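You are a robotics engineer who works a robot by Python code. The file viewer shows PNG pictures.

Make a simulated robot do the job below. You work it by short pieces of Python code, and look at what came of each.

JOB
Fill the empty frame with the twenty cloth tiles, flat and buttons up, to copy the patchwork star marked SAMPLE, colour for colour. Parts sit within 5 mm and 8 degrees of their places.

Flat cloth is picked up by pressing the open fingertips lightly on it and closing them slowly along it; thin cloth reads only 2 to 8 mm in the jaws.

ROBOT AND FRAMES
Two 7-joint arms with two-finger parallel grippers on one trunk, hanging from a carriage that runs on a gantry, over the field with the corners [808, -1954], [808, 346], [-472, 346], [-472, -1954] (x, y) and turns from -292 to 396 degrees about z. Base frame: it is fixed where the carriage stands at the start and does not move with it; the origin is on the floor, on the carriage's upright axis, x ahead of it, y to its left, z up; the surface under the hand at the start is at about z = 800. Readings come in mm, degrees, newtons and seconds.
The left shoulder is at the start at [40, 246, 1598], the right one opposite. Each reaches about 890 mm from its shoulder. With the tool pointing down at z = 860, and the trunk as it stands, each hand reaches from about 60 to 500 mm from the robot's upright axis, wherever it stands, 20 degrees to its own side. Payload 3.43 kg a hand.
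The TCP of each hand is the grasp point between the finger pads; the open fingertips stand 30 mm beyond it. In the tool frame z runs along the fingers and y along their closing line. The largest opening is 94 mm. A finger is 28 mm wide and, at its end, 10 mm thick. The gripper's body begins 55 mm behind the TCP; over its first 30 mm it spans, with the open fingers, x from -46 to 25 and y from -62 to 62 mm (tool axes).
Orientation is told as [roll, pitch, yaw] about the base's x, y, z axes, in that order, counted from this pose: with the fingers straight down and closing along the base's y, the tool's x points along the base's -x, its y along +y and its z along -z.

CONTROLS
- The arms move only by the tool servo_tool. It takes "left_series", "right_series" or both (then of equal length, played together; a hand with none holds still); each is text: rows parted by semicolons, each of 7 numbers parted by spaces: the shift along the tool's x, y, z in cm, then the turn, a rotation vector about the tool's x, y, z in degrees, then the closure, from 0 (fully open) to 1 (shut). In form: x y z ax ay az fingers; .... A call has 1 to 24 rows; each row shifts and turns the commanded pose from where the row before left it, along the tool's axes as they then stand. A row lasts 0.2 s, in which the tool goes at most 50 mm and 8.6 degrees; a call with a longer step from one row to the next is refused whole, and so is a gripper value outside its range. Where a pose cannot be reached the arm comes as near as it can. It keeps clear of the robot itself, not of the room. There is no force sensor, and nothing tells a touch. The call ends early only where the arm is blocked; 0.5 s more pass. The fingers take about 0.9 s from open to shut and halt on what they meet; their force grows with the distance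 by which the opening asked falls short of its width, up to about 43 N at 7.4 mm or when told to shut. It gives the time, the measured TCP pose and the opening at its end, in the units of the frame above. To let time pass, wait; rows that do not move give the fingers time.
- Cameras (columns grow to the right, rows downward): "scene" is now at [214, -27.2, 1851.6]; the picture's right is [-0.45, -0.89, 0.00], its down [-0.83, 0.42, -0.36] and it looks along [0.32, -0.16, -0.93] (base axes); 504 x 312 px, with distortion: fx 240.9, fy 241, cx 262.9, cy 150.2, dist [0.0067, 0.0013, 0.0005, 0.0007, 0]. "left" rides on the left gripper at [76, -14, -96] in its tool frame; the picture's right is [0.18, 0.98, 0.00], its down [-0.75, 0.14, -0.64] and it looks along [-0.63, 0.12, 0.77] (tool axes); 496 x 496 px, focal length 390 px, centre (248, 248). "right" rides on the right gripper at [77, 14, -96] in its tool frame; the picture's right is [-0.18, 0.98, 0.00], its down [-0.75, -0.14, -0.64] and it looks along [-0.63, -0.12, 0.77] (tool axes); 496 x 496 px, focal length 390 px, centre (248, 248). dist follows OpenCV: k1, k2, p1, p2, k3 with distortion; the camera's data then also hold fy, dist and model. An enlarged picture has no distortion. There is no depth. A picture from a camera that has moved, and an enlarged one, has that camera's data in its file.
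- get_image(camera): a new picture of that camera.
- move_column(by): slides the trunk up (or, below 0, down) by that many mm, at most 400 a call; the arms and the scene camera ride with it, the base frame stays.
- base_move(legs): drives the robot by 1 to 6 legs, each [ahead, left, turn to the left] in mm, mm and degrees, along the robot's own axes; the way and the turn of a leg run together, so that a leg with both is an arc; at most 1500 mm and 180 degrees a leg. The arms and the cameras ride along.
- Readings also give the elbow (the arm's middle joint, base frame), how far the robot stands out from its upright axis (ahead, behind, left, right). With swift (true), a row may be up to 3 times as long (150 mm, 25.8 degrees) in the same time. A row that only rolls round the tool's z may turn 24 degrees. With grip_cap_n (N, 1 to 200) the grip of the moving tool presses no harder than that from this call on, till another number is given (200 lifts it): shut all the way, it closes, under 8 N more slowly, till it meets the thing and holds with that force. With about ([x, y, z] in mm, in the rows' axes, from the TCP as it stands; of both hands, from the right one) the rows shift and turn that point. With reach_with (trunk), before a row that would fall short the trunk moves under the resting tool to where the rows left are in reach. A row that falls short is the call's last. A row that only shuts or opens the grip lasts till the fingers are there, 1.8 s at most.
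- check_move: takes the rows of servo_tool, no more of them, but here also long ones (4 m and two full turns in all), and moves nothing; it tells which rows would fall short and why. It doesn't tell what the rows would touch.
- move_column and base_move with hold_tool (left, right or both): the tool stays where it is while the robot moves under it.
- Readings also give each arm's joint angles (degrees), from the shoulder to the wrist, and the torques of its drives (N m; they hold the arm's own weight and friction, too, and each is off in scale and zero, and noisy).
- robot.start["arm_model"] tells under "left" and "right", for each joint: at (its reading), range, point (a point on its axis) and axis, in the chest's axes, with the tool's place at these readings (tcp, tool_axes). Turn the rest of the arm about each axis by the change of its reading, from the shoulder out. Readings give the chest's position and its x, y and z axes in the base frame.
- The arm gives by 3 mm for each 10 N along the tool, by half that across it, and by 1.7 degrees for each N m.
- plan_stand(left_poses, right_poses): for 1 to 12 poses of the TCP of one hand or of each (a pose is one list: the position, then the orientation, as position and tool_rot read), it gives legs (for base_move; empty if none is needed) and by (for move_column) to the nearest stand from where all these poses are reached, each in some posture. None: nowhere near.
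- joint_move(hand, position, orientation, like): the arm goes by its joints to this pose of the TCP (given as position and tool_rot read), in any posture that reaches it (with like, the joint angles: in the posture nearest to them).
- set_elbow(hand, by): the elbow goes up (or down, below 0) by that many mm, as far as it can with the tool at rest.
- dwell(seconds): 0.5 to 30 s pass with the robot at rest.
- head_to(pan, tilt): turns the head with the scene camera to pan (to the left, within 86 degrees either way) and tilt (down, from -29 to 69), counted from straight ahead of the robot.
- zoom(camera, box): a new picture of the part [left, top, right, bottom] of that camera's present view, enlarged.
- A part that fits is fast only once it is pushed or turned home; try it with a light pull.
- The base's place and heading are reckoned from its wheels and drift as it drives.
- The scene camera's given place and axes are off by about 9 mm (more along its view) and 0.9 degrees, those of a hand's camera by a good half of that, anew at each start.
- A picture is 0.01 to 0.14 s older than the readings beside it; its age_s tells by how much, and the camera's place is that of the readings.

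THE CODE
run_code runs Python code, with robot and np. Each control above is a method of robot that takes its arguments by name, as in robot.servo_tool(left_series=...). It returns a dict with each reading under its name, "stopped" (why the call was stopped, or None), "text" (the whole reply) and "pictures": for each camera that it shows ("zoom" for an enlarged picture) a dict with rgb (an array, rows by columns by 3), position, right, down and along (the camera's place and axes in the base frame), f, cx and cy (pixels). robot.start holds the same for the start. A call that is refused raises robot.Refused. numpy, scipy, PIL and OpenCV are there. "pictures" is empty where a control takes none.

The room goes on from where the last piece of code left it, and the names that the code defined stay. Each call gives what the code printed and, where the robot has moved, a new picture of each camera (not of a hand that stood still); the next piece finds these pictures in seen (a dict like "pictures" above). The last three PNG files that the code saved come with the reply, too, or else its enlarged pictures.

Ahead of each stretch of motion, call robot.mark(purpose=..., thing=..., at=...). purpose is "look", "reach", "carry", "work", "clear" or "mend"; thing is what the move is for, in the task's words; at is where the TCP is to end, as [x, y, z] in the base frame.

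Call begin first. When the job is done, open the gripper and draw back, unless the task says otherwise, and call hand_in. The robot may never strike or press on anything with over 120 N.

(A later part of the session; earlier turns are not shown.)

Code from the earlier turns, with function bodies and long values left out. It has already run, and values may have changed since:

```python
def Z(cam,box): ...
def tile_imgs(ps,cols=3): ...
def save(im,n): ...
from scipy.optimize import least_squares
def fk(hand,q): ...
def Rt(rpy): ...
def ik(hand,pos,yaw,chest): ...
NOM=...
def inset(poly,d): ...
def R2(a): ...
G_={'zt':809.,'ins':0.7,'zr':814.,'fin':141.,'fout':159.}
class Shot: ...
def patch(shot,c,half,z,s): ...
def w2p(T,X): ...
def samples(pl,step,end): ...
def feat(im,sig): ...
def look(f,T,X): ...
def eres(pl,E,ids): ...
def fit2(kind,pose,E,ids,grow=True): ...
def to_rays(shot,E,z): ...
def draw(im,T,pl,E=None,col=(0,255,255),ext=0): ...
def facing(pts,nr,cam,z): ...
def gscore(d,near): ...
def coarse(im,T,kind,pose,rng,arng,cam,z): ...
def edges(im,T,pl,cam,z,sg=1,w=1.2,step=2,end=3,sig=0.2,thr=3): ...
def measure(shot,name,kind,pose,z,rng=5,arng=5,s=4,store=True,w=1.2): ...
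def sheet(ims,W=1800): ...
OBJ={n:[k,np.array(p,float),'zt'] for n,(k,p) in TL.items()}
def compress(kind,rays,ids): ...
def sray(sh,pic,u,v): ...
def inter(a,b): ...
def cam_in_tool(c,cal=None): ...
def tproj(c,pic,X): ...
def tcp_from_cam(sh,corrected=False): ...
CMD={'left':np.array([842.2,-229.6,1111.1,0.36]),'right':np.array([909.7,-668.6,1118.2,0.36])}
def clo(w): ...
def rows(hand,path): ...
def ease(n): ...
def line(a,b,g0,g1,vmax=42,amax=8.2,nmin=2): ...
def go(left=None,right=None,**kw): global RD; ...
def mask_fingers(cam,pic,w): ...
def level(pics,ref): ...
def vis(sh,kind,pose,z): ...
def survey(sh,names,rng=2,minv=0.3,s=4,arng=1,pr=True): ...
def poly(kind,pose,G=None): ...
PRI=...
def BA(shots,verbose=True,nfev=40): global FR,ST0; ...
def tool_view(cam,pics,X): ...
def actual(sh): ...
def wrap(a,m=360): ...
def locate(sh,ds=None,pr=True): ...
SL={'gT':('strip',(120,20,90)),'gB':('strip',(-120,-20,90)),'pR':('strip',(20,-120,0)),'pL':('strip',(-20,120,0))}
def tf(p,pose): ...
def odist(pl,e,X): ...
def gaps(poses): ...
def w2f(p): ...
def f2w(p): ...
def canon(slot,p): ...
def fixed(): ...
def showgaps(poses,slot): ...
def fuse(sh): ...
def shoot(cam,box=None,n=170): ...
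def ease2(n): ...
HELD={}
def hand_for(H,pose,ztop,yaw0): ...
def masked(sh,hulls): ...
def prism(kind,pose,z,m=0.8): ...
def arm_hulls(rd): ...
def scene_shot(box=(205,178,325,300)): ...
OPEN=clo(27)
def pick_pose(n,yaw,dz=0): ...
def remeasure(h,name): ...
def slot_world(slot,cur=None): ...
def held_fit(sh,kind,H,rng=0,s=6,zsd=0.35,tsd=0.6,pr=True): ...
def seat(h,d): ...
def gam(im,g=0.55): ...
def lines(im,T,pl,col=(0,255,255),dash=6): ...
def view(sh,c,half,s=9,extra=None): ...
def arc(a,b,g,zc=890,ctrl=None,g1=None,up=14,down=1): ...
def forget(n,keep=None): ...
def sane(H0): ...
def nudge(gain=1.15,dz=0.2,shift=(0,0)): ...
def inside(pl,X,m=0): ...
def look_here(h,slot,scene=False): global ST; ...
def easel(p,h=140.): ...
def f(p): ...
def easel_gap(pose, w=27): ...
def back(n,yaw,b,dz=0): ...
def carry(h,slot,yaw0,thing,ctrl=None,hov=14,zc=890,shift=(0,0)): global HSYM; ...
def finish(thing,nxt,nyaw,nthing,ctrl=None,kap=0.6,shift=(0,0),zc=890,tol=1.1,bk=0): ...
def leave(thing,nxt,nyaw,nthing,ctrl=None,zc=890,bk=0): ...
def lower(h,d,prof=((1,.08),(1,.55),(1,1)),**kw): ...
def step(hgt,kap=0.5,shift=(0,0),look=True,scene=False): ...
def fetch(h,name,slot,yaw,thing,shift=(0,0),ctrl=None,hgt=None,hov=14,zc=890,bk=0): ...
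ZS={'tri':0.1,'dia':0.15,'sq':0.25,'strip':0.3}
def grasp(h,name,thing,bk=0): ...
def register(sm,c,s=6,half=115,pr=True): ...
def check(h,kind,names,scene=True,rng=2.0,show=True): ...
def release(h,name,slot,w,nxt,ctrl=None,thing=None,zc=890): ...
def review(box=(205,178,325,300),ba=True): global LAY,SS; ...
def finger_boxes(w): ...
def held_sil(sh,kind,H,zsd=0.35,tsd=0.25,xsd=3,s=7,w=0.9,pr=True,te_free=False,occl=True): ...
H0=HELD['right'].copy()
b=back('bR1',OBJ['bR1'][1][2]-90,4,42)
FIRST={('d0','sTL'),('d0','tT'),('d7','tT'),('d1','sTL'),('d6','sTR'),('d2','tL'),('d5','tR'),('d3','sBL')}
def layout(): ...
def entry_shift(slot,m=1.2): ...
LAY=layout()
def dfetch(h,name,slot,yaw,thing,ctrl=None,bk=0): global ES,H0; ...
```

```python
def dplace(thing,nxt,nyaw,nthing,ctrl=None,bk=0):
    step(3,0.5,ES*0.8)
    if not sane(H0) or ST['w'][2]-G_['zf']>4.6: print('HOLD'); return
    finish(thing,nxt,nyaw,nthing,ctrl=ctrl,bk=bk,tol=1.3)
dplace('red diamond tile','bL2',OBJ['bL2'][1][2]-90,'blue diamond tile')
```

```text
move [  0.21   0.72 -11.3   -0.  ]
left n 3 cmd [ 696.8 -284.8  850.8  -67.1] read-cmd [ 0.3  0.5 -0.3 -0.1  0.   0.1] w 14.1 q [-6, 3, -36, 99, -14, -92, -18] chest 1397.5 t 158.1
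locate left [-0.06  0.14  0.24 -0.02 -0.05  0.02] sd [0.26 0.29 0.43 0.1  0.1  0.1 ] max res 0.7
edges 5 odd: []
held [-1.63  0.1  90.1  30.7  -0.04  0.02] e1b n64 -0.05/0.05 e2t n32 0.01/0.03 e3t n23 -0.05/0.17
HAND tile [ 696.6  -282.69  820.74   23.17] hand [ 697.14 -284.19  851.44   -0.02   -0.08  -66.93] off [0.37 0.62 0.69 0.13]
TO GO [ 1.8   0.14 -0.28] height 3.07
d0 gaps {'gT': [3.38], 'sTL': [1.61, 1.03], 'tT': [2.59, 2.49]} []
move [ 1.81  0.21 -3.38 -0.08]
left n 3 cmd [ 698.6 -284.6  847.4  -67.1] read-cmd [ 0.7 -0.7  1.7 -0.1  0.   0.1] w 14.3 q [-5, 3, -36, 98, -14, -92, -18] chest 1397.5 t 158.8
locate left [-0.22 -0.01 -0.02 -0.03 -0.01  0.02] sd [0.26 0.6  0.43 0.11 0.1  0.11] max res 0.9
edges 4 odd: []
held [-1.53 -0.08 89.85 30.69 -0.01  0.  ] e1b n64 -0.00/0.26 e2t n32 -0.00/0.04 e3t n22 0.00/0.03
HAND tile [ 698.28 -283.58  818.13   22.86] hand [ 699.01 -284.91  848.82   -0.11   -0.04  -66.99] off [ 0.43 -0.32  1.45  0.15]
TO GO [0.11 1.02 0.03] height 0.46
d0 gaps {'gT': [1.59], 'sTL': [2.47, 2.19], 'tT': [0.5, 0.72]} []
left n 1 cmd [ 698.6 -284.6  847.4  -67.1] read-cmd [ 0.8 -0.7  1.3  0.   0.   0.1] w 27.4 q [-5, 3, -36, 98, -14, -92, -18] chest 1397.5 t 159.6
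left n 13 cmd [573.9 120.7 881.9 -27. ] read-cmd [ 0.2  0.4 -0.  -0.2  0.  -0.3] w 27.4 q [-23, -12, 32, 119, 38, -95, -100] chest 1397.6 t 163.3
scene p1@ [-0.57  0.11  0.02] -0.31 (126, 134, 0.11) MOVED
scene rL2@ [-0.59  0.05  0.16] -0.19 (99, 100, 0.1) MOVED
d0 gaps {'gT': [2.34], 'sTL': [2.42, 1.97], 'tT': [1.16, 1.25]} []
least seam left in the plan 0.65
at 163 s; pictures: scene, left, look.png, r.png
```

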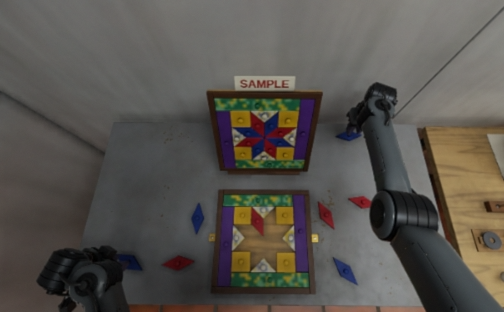

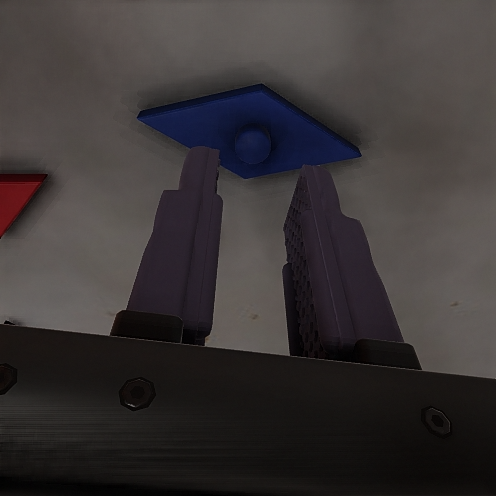

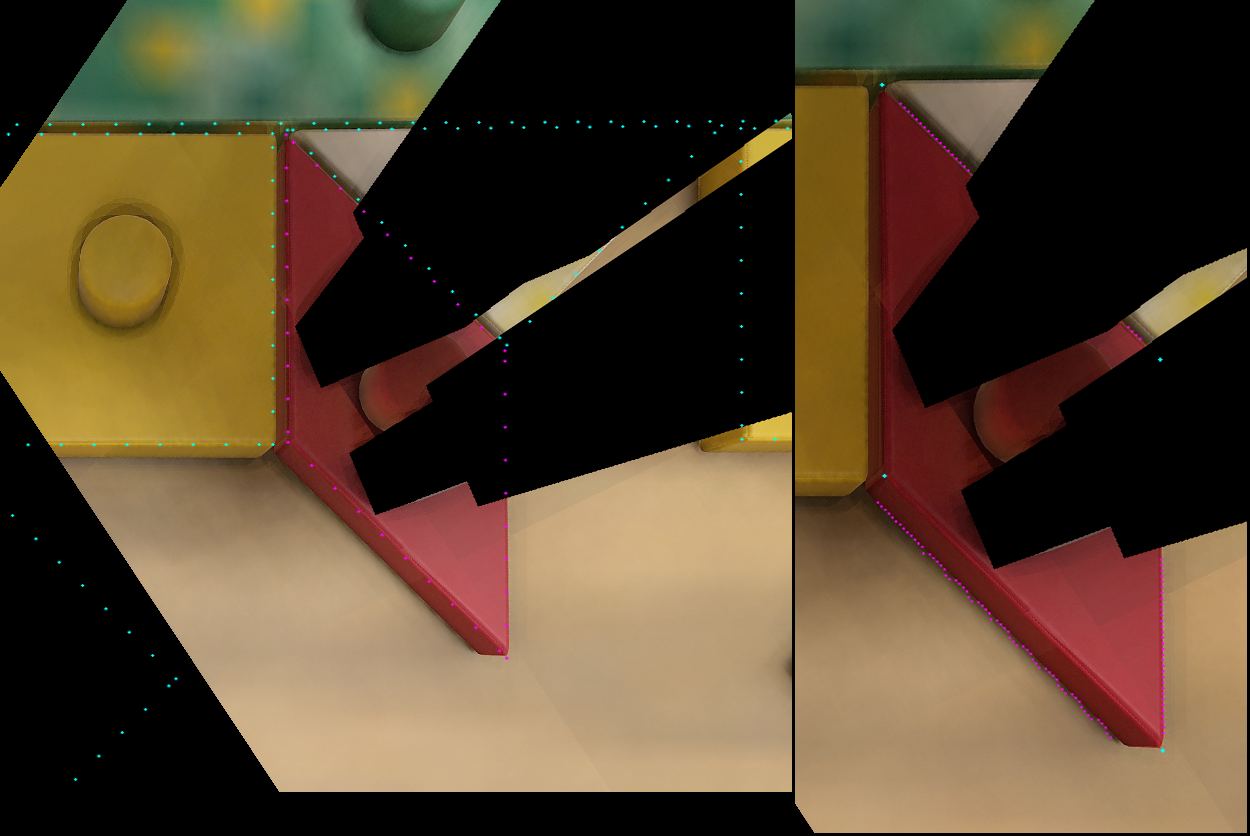

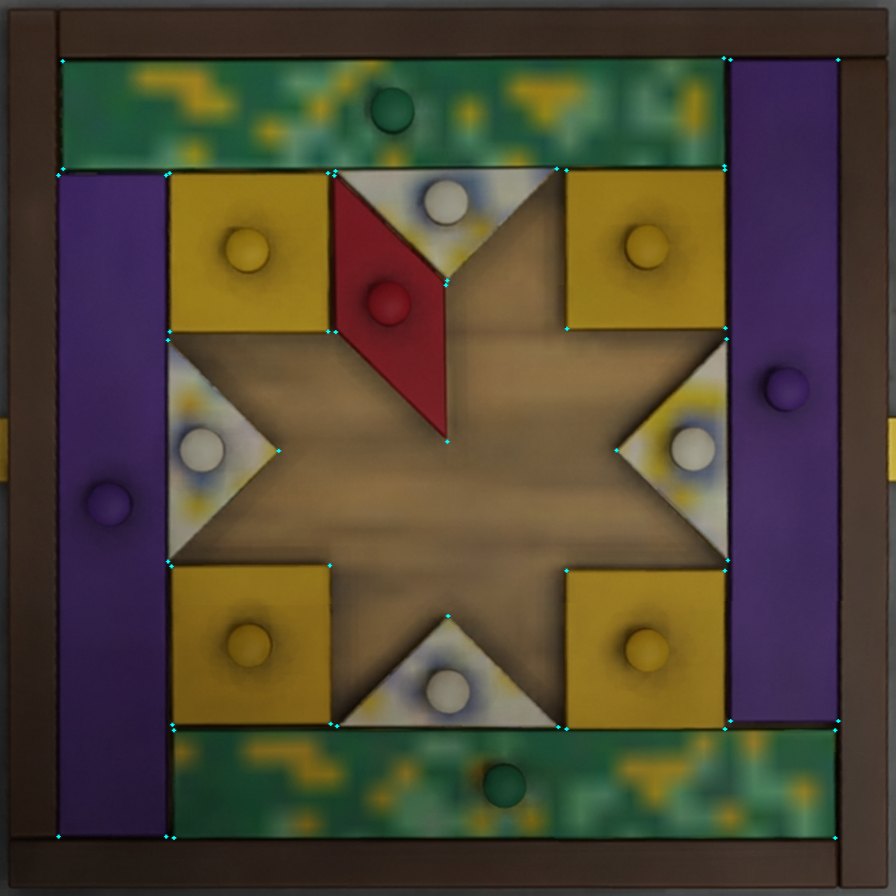

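```python
for s_ in('d7','d1','d2'): showgaps(LAY,s_)
a=CMD['right']; ck=robot.check_move(right_series=rows('right',[np.r_[a+[1,0,-43,0],OPEN]]))['text']; print(ck)
if 'every row' in ck: dfetch('right','bR1','d7',67.5,'far blue diamond tile',ctrl=(740,-630),bk=4)
```

```text
d7 gaps {'gT': [1.45], 'sTR': [1.95, 1.45], 'tT': [1.52, 1.42], 'd0': [1.7, 1.51], 'd6': [2.25, 1.96]} []
d1 gaps {'pL': [1.66], 'sTL': [1.03, 0.65], 'tL': [1.99, 2.41], 'd0': [2.02, 2.09], 'd2': [1.78, 1.44]} []
d2 gaps {'pL': [2.31], 'sBL': [1.71, 1.49], 'tL': [0.94, 1.02], 'd1': [1.78, 1.44], 'd3': [1.72, 1.82]} []
every row is in reach
right bR1 [-0.15  1.48  0.45] -0.24 (73, 100, 0.12) vis 0.83 
locate right [-0.13 -0.75  0.55 -0.03 -0.04 -0.14] sd [0.36 0.37 0.46 0.1  0.1  0.1 ] max res 2.4
tile [1020.04 -630.     93.7 ] model [1019.91 -630.39   93.37] off [ 0.15  1.48 -0.82  0.14]
right n 5 cmd [1016.1 -631.5  840.5    3.4] read-cmd [-0.9  2.   1.5  0.3  0.   0.2] w 14.1 q [47, 4, 10, 21, 12, -68, -24] chest 1397.5 t 165.7
expected [ 4.69 -1.09 89.75 31.67  0.    0.  ]
held [ 4.71 -0.31 90.33 31.63 -0.04  0.02] e0b n57 -0.01/0.07 e1b n54 0.00/0.07 e2t n26 0.05/0.10 e3t n28 -0.00/0.06
right n 17 cmd [ 696.3 -330.1  862.8   68. ] read-cmd [-0.8  0.4 -0.5  0.   0.2 -0.1] w 14.1 q [-6, 5, -40, 102, 5, -94, -32] chest 1397.6 t 169.5
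locate right [-0.22 -0.09  0.66  0.04  0.06  0.06] sd [0.26 0.28 0.26 0.09 0.09 0.09] max res 1.3
edges 6 odd: []
held [ 4.84 -0.06 90.21 31.6  -0.05  0.02] e0b n57 0.05/0.05 e1b n53 0.06/0.08 e2t n26 0.05/0.11 e3t n28 0.05/0.04
HAND tile [ 696.66 -324.18  831.5   158.17] hand [ 694.85 -328.65  863.1     0.1     0.02   67.95] off [-1.42  1.42  0.32 -0.02]
TO GO [ 1.95 -0.66  0.03] height 13.87
d7 gaps {'gT': [3.4], 'sTR': [2.6, 2.14], 'tT': [2.4, 2.34], 'd0': [0.99, 0.84]} []
entry shift [-1.27 -0.  ] sane True
at 170 s; pictures: scene, right, look.png
```

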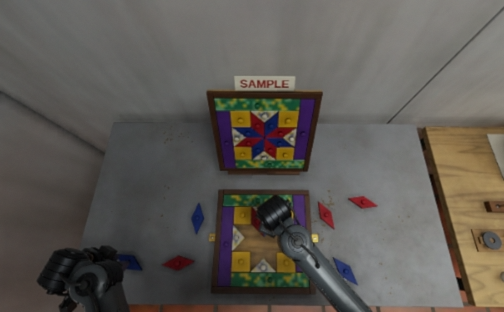

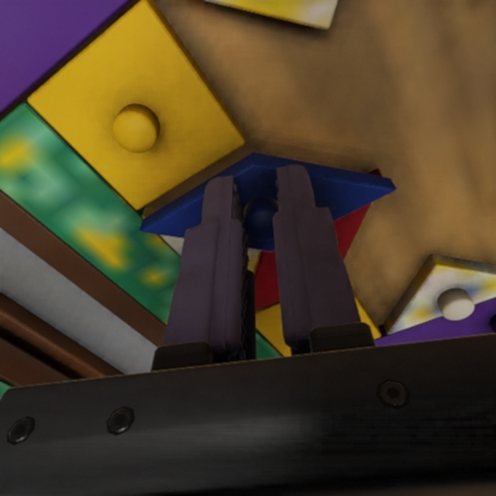

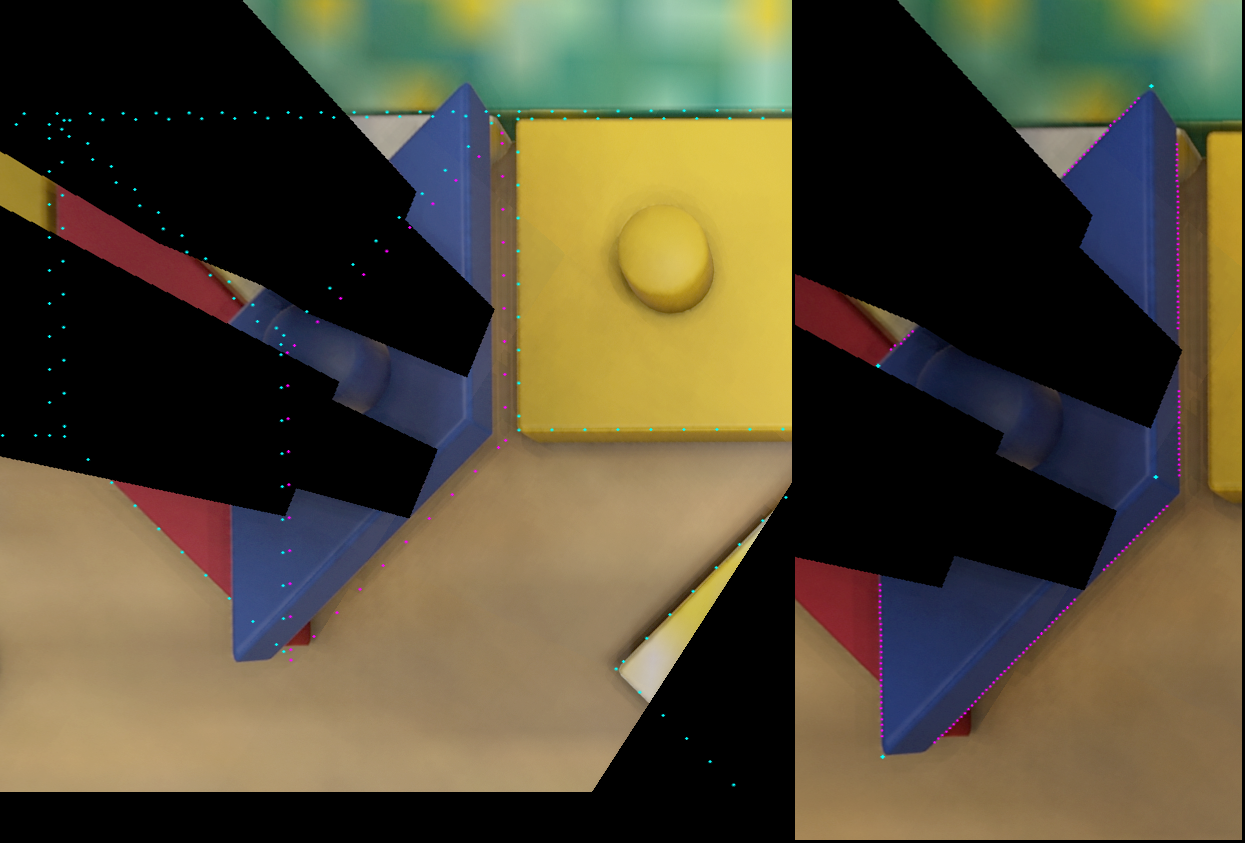

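```python
dplace('far blue diamond tile','rR2',OBJ['rR2'][1][2]-90,'red diamond tile')
```

```text
move [  0.72  -0.44 -11.31   0.  ]
right n 3 cmd [ 697.  -330.5  851.5   68. ] read-cmd [-0.9  0.9 -1.6  0.   0.2 -0.1] w 14.1 q [-6, 5, -40, 100, 4, -92, -32] chest 1397.5 t 170.6
locate right [-0.83 -0.16  0.77  0.01 -0.    0.08] sd [0.24 0.28 0.24 0.09 0.08 0.09] max res 0.8
edges 6 odd: []
held [ 4.99  0.23 90.3  31.6  -0.05  0.03] e0b n56 -0.01/0.05 e2t n25 -0.00/0.11 e3t n28 -0.01/0.02
HAND tile [ 697.01 -324.33  819.79  158.28] hand [ 695.36 -328.99  851.39   -0.02    0.08   67.99] off [-1.62  1.53 -0.07  0.02]
TO GO [ 1.59 -0.51 -0.08] height 2.16
d7 gaps {'gT': [3.01], 'sTR': [2.55, 1.97], 'tT': [2.27, 2.09], 'd0': [1.24, 0.97]} []
move [ 1.22 -0.19 -3.23 -0.  ]
right n 3 cmd [ 698.2 -330.7  848.2   68. ] read-cmd [ 0.5  0.3  0.7  0.2  0.  -0.1] w 14.3 q [-6, 5, -40, 99, 4, -92, -32] chest 1397.6 t 171.4
locate right [-0.23  0.63 -0.09  0.02  0.06  0.04] sd [0.23 0.27 0.24 0.09 0.08 0.09] max res 1.1
edges 7 odd: []
held [ 4.96  0.39 89.99 31.6  -0.01  0.02] e0b n57 -0.00/0.04 e2t n25 -0.00/0.03 e3t n28 -0.00/0.03
HAND tile [ 698.87 -324.24  817.91  157.93] hand [ 697.48 -329.05  849.51    0.23   -0.04   67.94] off [-0.73  1.66  1.27 -0.03]
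TO GO [-0.27 -0.6   0.27] height 0.29
d7 gaps {'gT': [1.27], 'sTR': [2.32, 2.09], 'tT': [0.86, 1.03], 'd0': [0.87, 0.95]} []
right n 1 cmd [ 698.2 -330.7  848.2   68. ] read-cmd [ 0.1  1.7  0.6  0.2  0.  -0.1] w 27.3 q [-6, 5, -40, 99, 4, -92, -32] chest 1397.5 t 172.1
right n 14 cmd [ 766.9 -646.8  881.6  -14.6] read-cmd [ 0.6  2.1  0.9 -0.1  0.2  0.1] w 27.5 q [-6, 4, 6, 103, 31, -98, -21] chest 1397.6 t 175.5
scene rL2@ [ 0.34  0.32 -0.19] -0.22 (96, 100, 0.19) MOVED
scene bR1@ [ 0.05 -0.31  0.07] -0.28 (84, 100, 0.14) 
d7 gaps {'gT': [1.37], 'sTR': [1.91, 1.82], 'tT': [1.03, 1.43], 'd0': [1.5, 1.53]} []
least seam left in the plan 0.66
at 175 s; pictures: scene, right, look.png, r.png
```

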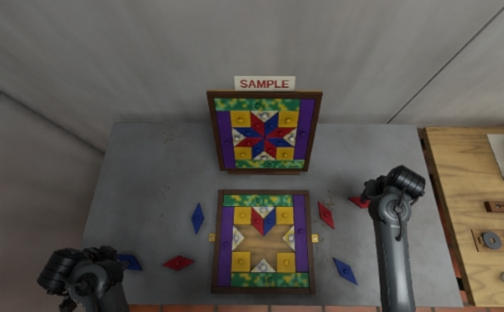

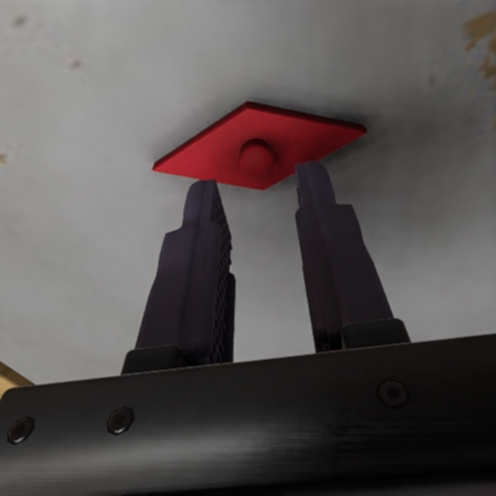

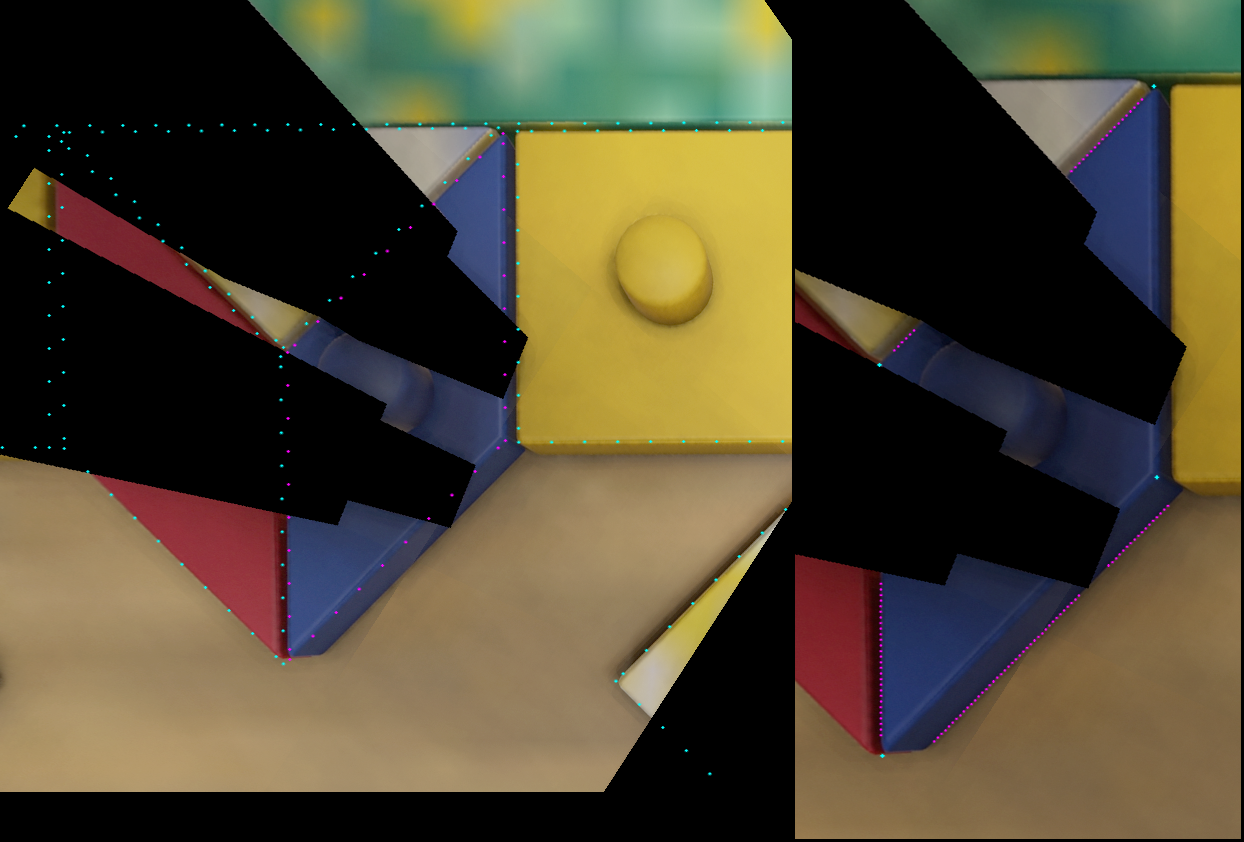

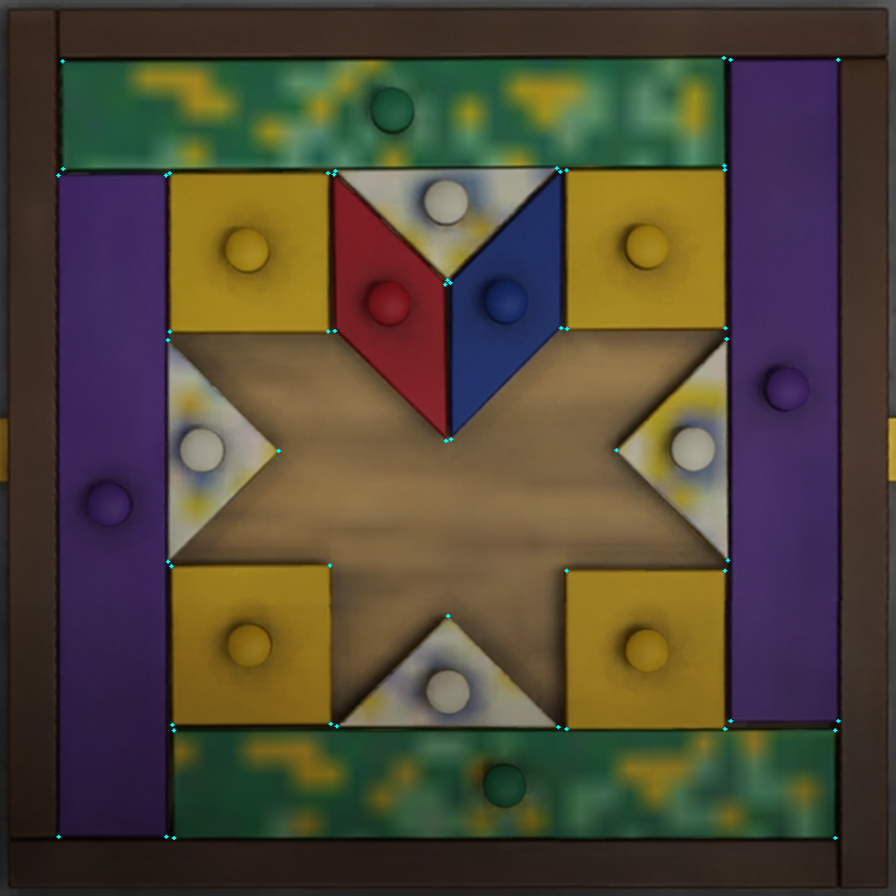

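```python
dfetch('left','bL2','d1',-22.5,'blue diamond tile')
```

```text
left rL1 [-0.43  0.2  -0.06] 0.0 (27, 100, 0.05) vis 0.31 
left bL2 [-0.2  -0.08  0.33] -0.06 (76, 100, 0.05) vis 0.85 
locate left [ 0.02  0.14  0.2  -0.01 -0.05  0.03] sd [0.32 0.34 0.36 0.09 0.1  0.06] max res 1.4
tile [573.71 121.59  63.34] model [573.65 121.57  62.99] off [0.46 0.54 0.94 0.23]
left n 5 cmd [573.6 121.  839.8 -27. ] read-cmd [ 0.7  2.2  0.1 -0.1  0.1  0.1] w 14.1 q [-15, -12, 33, 108, 70, -88, -133] chest 1397.5 t 178.5
expected [ 0.48 -1.37 89.89 30.53  0.    0.  ]
held [-0.28 -0.   90.15 30.6  -0.01  0.02] e0b n64 0.00/0.11 e1b n64 0.00/0.03 e2t n32 -0.00/0.04 e3t n22 0.00/0.05
left n 15 cmd [ 667.9 -254.7  861.9  -22.2] read-cmd [-1.6  1.3 -0.9  0.   0.2 -0.3] w 14.1 q [-2, 11, -56, 104, 55, -96, -21] chest 1397.2 t 182.0
locate left [ 0.73 -0.19  0.39  0.03  0.01  0.03] sd [0.24 0.24 0.22 0.07 0.09 0.05] max res 2.0
edges 10 odd: ['t3@/0 -0.40']
held [-0.17  0.11 90.18 30.57  0.01  0.01] e0b n64 0.05/0.04 e1b n64 0.00/0.17 e2t n32 0.05/0.14 e3t n22 0.05/0.03
HAND tile [ 666.24 -253.63  831.52   67.71] hand [ 666.49 -253.87  862.09    0.03    0.28  -22.47] off [-1.4   0.81  0.17 -0.24]
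TO GO [2.63 0.45 0.21] height 13.93
d1 gaps {'pL': [2.19], 'sTL': [3.46, 3.32], 'tL': [0.63, 0.81], 'd0': [3.63, 3.74]} []
entry shift [-0.9 -0.9] sane True
at 182 s; pictures: scene, left, look.png
```

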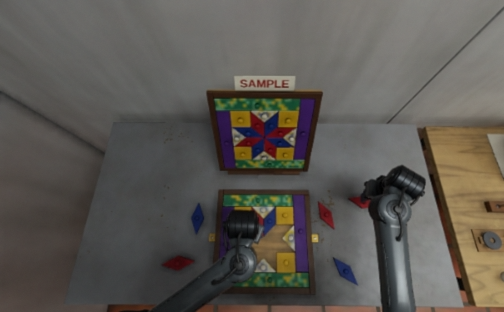

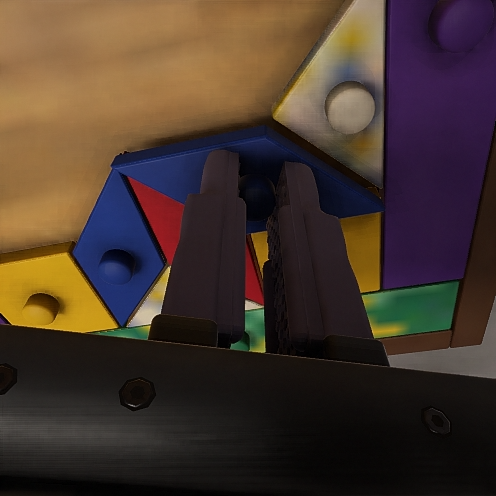

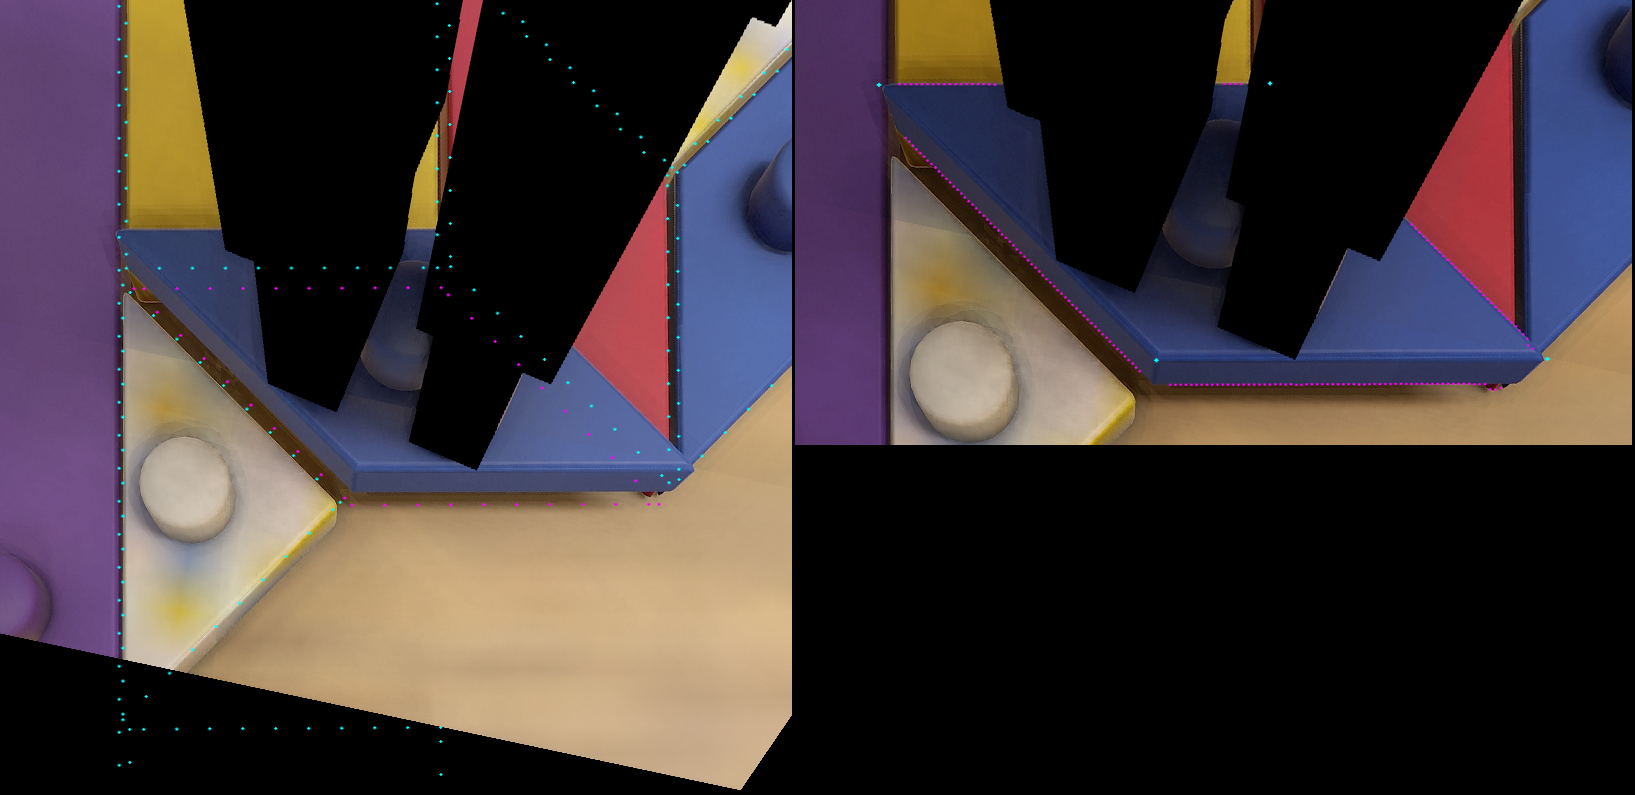

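```python
dplace('blue diamond tile','rL1',OBJ['rL1'][1][2]-90,'red diamond tile')
```

```text
move [  1.04  -0.11 -11.19   0.01]
left n 3 cmd [ 668.9 -254.8  850.7  -22.2] read-cmd [-0.5  0.3 -1.2 -0.1  0.2 -0.4] w 14.1 q [-4, 9, -53, 101, 54, -93, -23] chest 1397.2 t 182.8
locate left [-0.75  1.09  0.33  0.13  0.07  0.08] sd [0.23 0.23 0.21 0.06 0.09 0.05] max res 1.1
edges 9 odd: []
held [-0.3  -0.72 89.58 30.54  0.05 -0.02] e1b n64 0.20/0.20 e2t n32 0.02/0.08 e3t n22 0.05/0.14
HAND tile [ 667.32 -254.46  819.84   67.08] hand [ 668.04 -253.99  850.38    0.01    0.36  -22.5 ] off [-0.88  0.8  -0.35 -0.29]
TO GO [1.56 1.29 0.85] height 2.24
d1 gaps {'pL': [3.24], 'sTL': [1.84, 2.33], 'tL': [2.52, 2.08], 'd0': [2.17, 2.9]} []
CHECK BY EYE [-0.02 -0.71 -0.57 -0.06  0.06 -0.03]
HOLD
at 183 s; pictures: scene, left, look.png
```

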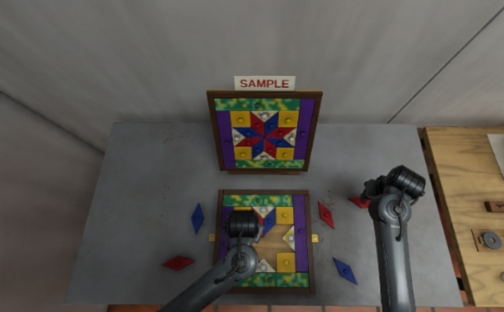

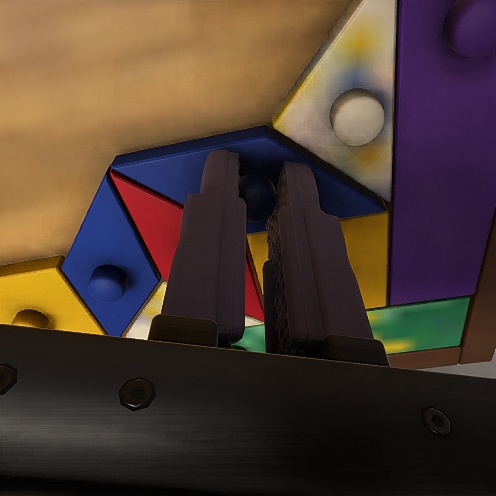

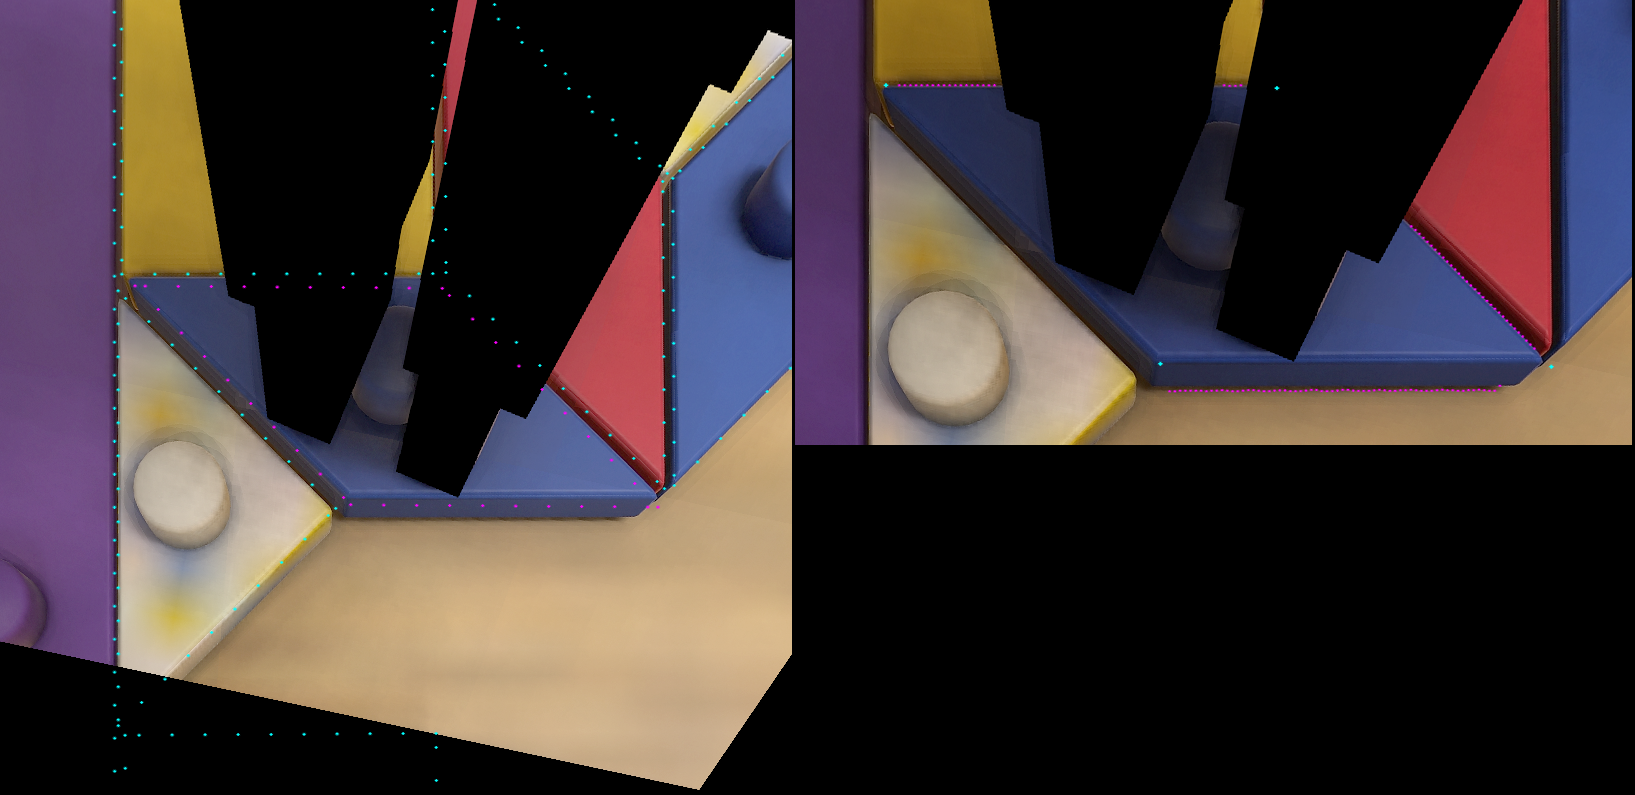

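```python
_hs=held_sil
def held_low(sh,kind,H,pr=True):
    # in the slot: keep the pose from the hover, and only report how the top outlines agree with it
    H2,w,im=_hs(sh,kind,H,zsd=0.002,tsd=0.002,xsd=0.002,w=0.7,pr=pr); return np.array(H,float),w,im
def check(h,kind,names,scene=True,rng=2.0,show=True):
    sh=shoot(h); H=HELD[h]; zs=ZS[kind]*0.5; low=CMD[h][2]+1-H[3]-G_['zf']<8
    fit=(lambda pr:held_low(sh,kind,HELD[h],pr)) if low else (lambda pr:held_sil(sh,kind,HELD[h],zsd=zs,xsd=0.5,tsd=0.15,pr=pr))
    H,w,im=fit(False)
    sm=masked(sh,[prism(kind,w[[0,1,3]],w[2],0.2)]); register(sm,w[:2]); sh.d=sm.d
    H,w,im=fit(True); t=tcp_from_cam(sh,True); sh.im=im
    print('HAND tile',w.round(2),'hand',t.round(2),'off',(actual(sh)-CMD[h]).round(2))
    return sh,sm,H,w,None
HELD['left']=np.array([-0.2,0.08,90.17,30.57,0,0]); look_here('left','d1');
```

```text
locate left [-0.75  1.12  0.33  0.12  0.07  0.07] sd [0.23 0.23 0.21 0.06 0.09 0.05] max res 1.1
edges 9 odd: []
held [-0.2   0.08 90.17 30.57  0.    0.  ] e1b n11 0.70/0.17 e2t n32 -0.10/0.03 e3t n22 0.05/0.05
HAND tile [ 667.71 -253.74  819.82   67.66] hand [ 668.04 -253.97  850.38    0.      0.36  -22.51] off [-0.88  0.82 -0.35 -0.29]
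TO GO [1.17 0.57 0.26] height 2.22
d1 gaps {'pL': [2.32], 'sTL': [1.96, 1.86], 'tL': [1.79, 1.93], 'd0': [2.5, 2.65]} []
at 183 s; pictures: look.png
```

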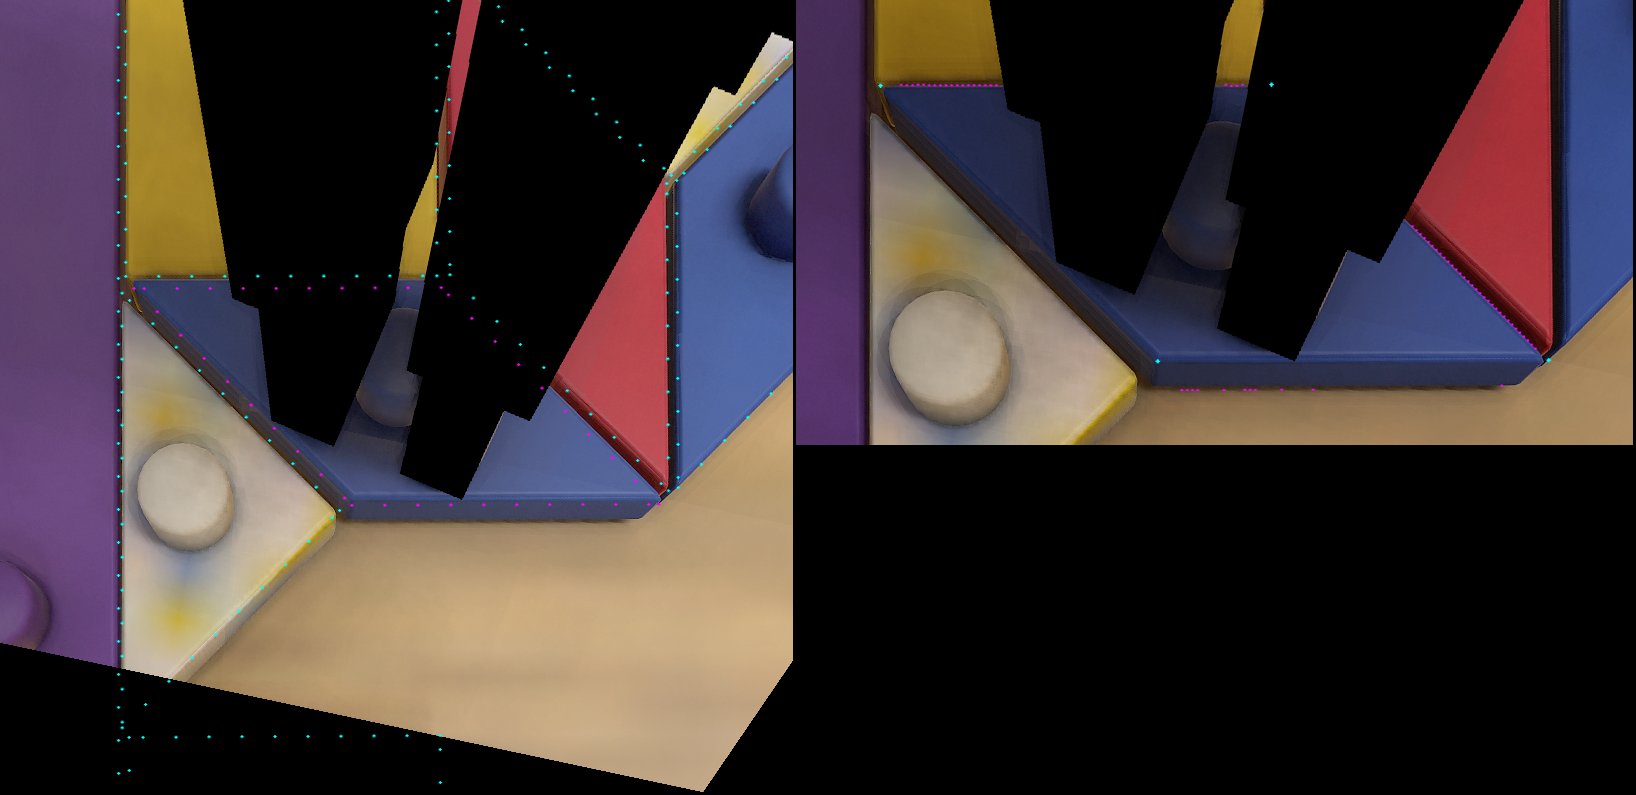

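```python
if finish('blue diamond tile','rL1',OBJ['rL1'][1][2]-90,'red diamond tile',kap=0.3,tol=1.3):
    dfetch('right','rR2','d6',22.5,'red diamond tile')
```

```text
move [ 0.79  0.67 -2.83  0.06]
left n 3 cmd [ 669.7 -254.1  847.9  -22.2] read-cmd [ 0.3  1.3 -0.6  0.   0.2  0.1] w 14.4 q [-4, 9, -52, 101, 54, -93, -24] chest 1397.2 t 183.6
locate left [-0.07  0.85  0.18  0.01  0.06  0.05] sd [0.23 0.22 0.21 0.06 0.09 0.05] max res 0.7
edges 9 odd: []
held [-0.2   0.08 90.17 30.57  0.   -0.  ] e1b n64 0.11/0.05 e2t n32 0.05/0.02 e3t n22 0.10/0.03
HAND tile [ 669.35 -252.14  817.74   68.17] hand [ 669.65 -252.37  848.3     0.05    0.31  -22.  ] off [-0.07  1.75  0.4   0.16]
TO GO [-0.47 -1.03 -0.25] height 0.14
d1 gaps {'pL': [0.54], 'sTL': [0.74, 0.14], 'tL': [1.39, 2.03], 'd0': [2.52, 2.17]} []
left n 1 cmd [ 669.7 -254.1  847.9  -22.2] read-cmd [ 0.3  1.1 -0.7  0.   0.2  0.1] w 27.5 q [-4, 9, -52, 101, 54, -93, -24] chest 1397.2 t 184.4
left n 9 cmd [571.8 -34.6 881.8   5.9] read-cmd [ 0.3  0.3  1.9  0.   0.1 -0.1] w 27.5 q [-36, 9, -14, 126, 66, -88, -44] chest 1398.9 t 186.8
scene sqB@ [0.41 0.16 0.46] 0.04 (104, 104, 0.11) MOVED
scene rL2@ [ 1.87 -0.   -0.46] -0.01 (87, 100, 0.23) MOVED
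scene bR1@ [ 0.66 -0.53 -0.38] -0.05 (62, 100, 0.1) MOVED
scene bL2@ [ 0.59 -0.4  -0.45] 0.28 (84, 100, 0.12) MOVED
d1 gaps {'pL': [0.97], 'sTL': [-0.22, 0.23], 'tL': [2.53, 2.73], 'd0': [3.18, 2.84]} []
least seam left in the plan 0.84
right rR2 [ 0.21 -0.09  0.2 ] -0.43 (74, 100, 0.07) vis 0.88 
locate right [-0.8   0.38  1.29  0.01 -0.03 -0.04] sd [0.37 0.37 0.48 0.1  0.1  0.1 ] max res 1.8
tile [ 766.56 -646.21   75.61] model [ 766.49 -646.22   75.46] off [-0.54  2.47  2.61  0.06]
right n 5 cmd [ 766.9 -647.5  838.9  -14.6] read-cmd [0.7 1.8 0.9 0.1 0.1 0.1] w 14.1 q [-5, -1, 10, 96, 29, -91, -24] chest 1398.9 t 189.0
expected [-0.81 -0.56 89.86 30.5   0.    0.  ]
held [-1.02 -0.12 90.12 30.61 -0.02  0.01] e0b n62 -0.00/0.32 e1b n64 -0.05/0.06 e2t n28 0.00/0.02 e3t n29 -0.05/0.04
right n 14 cmd [ 670.  -353.7  861.8   22.6] read-cmd [-0.6  2.1  1.6  0.1  0.1 -0.1] w 14.2 q [-8, 10, -45, 106, 23, -94, 1] chest 1396.4 t 192.1
locate right [ 0.64  0.2  -0.96 -0.08 -0.02  0.06] sd [0.24 0.25 0.25 0.07 0.1  0.06] max res 1.0
edges 9 odd: ['sqD@/2 lost', 'rL2@/0 lost', 'rL2@/1 0.35', 'bR1@/3 lost']
held [-1.15  0.06 90.28 30.62 -0.01  0.01] e0b n46 -0.01/0.46 e1b n41 0.02/0.50 e2t n5 -0.05/0.35
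HAND tile [ 668.46 -351.83  831.98  112.87] hand [ 669.63 -351.45  862.6     0.08    0.15   22.6 ] off [-0.36  2.3   0.8   0.03]
TO GO [ 0.54 -2.32 -0.29] height 14.32
d6 gaps {'pR': [4.97], 'sTR': [2.05, 1.88], 'tR': [3.72, 3.68], 'd7': [0.98, 1.3]} []
entry shift [-0.9  0.9] sane True
at 192 s; pictures: scene, right, left, r.png, look.png
```

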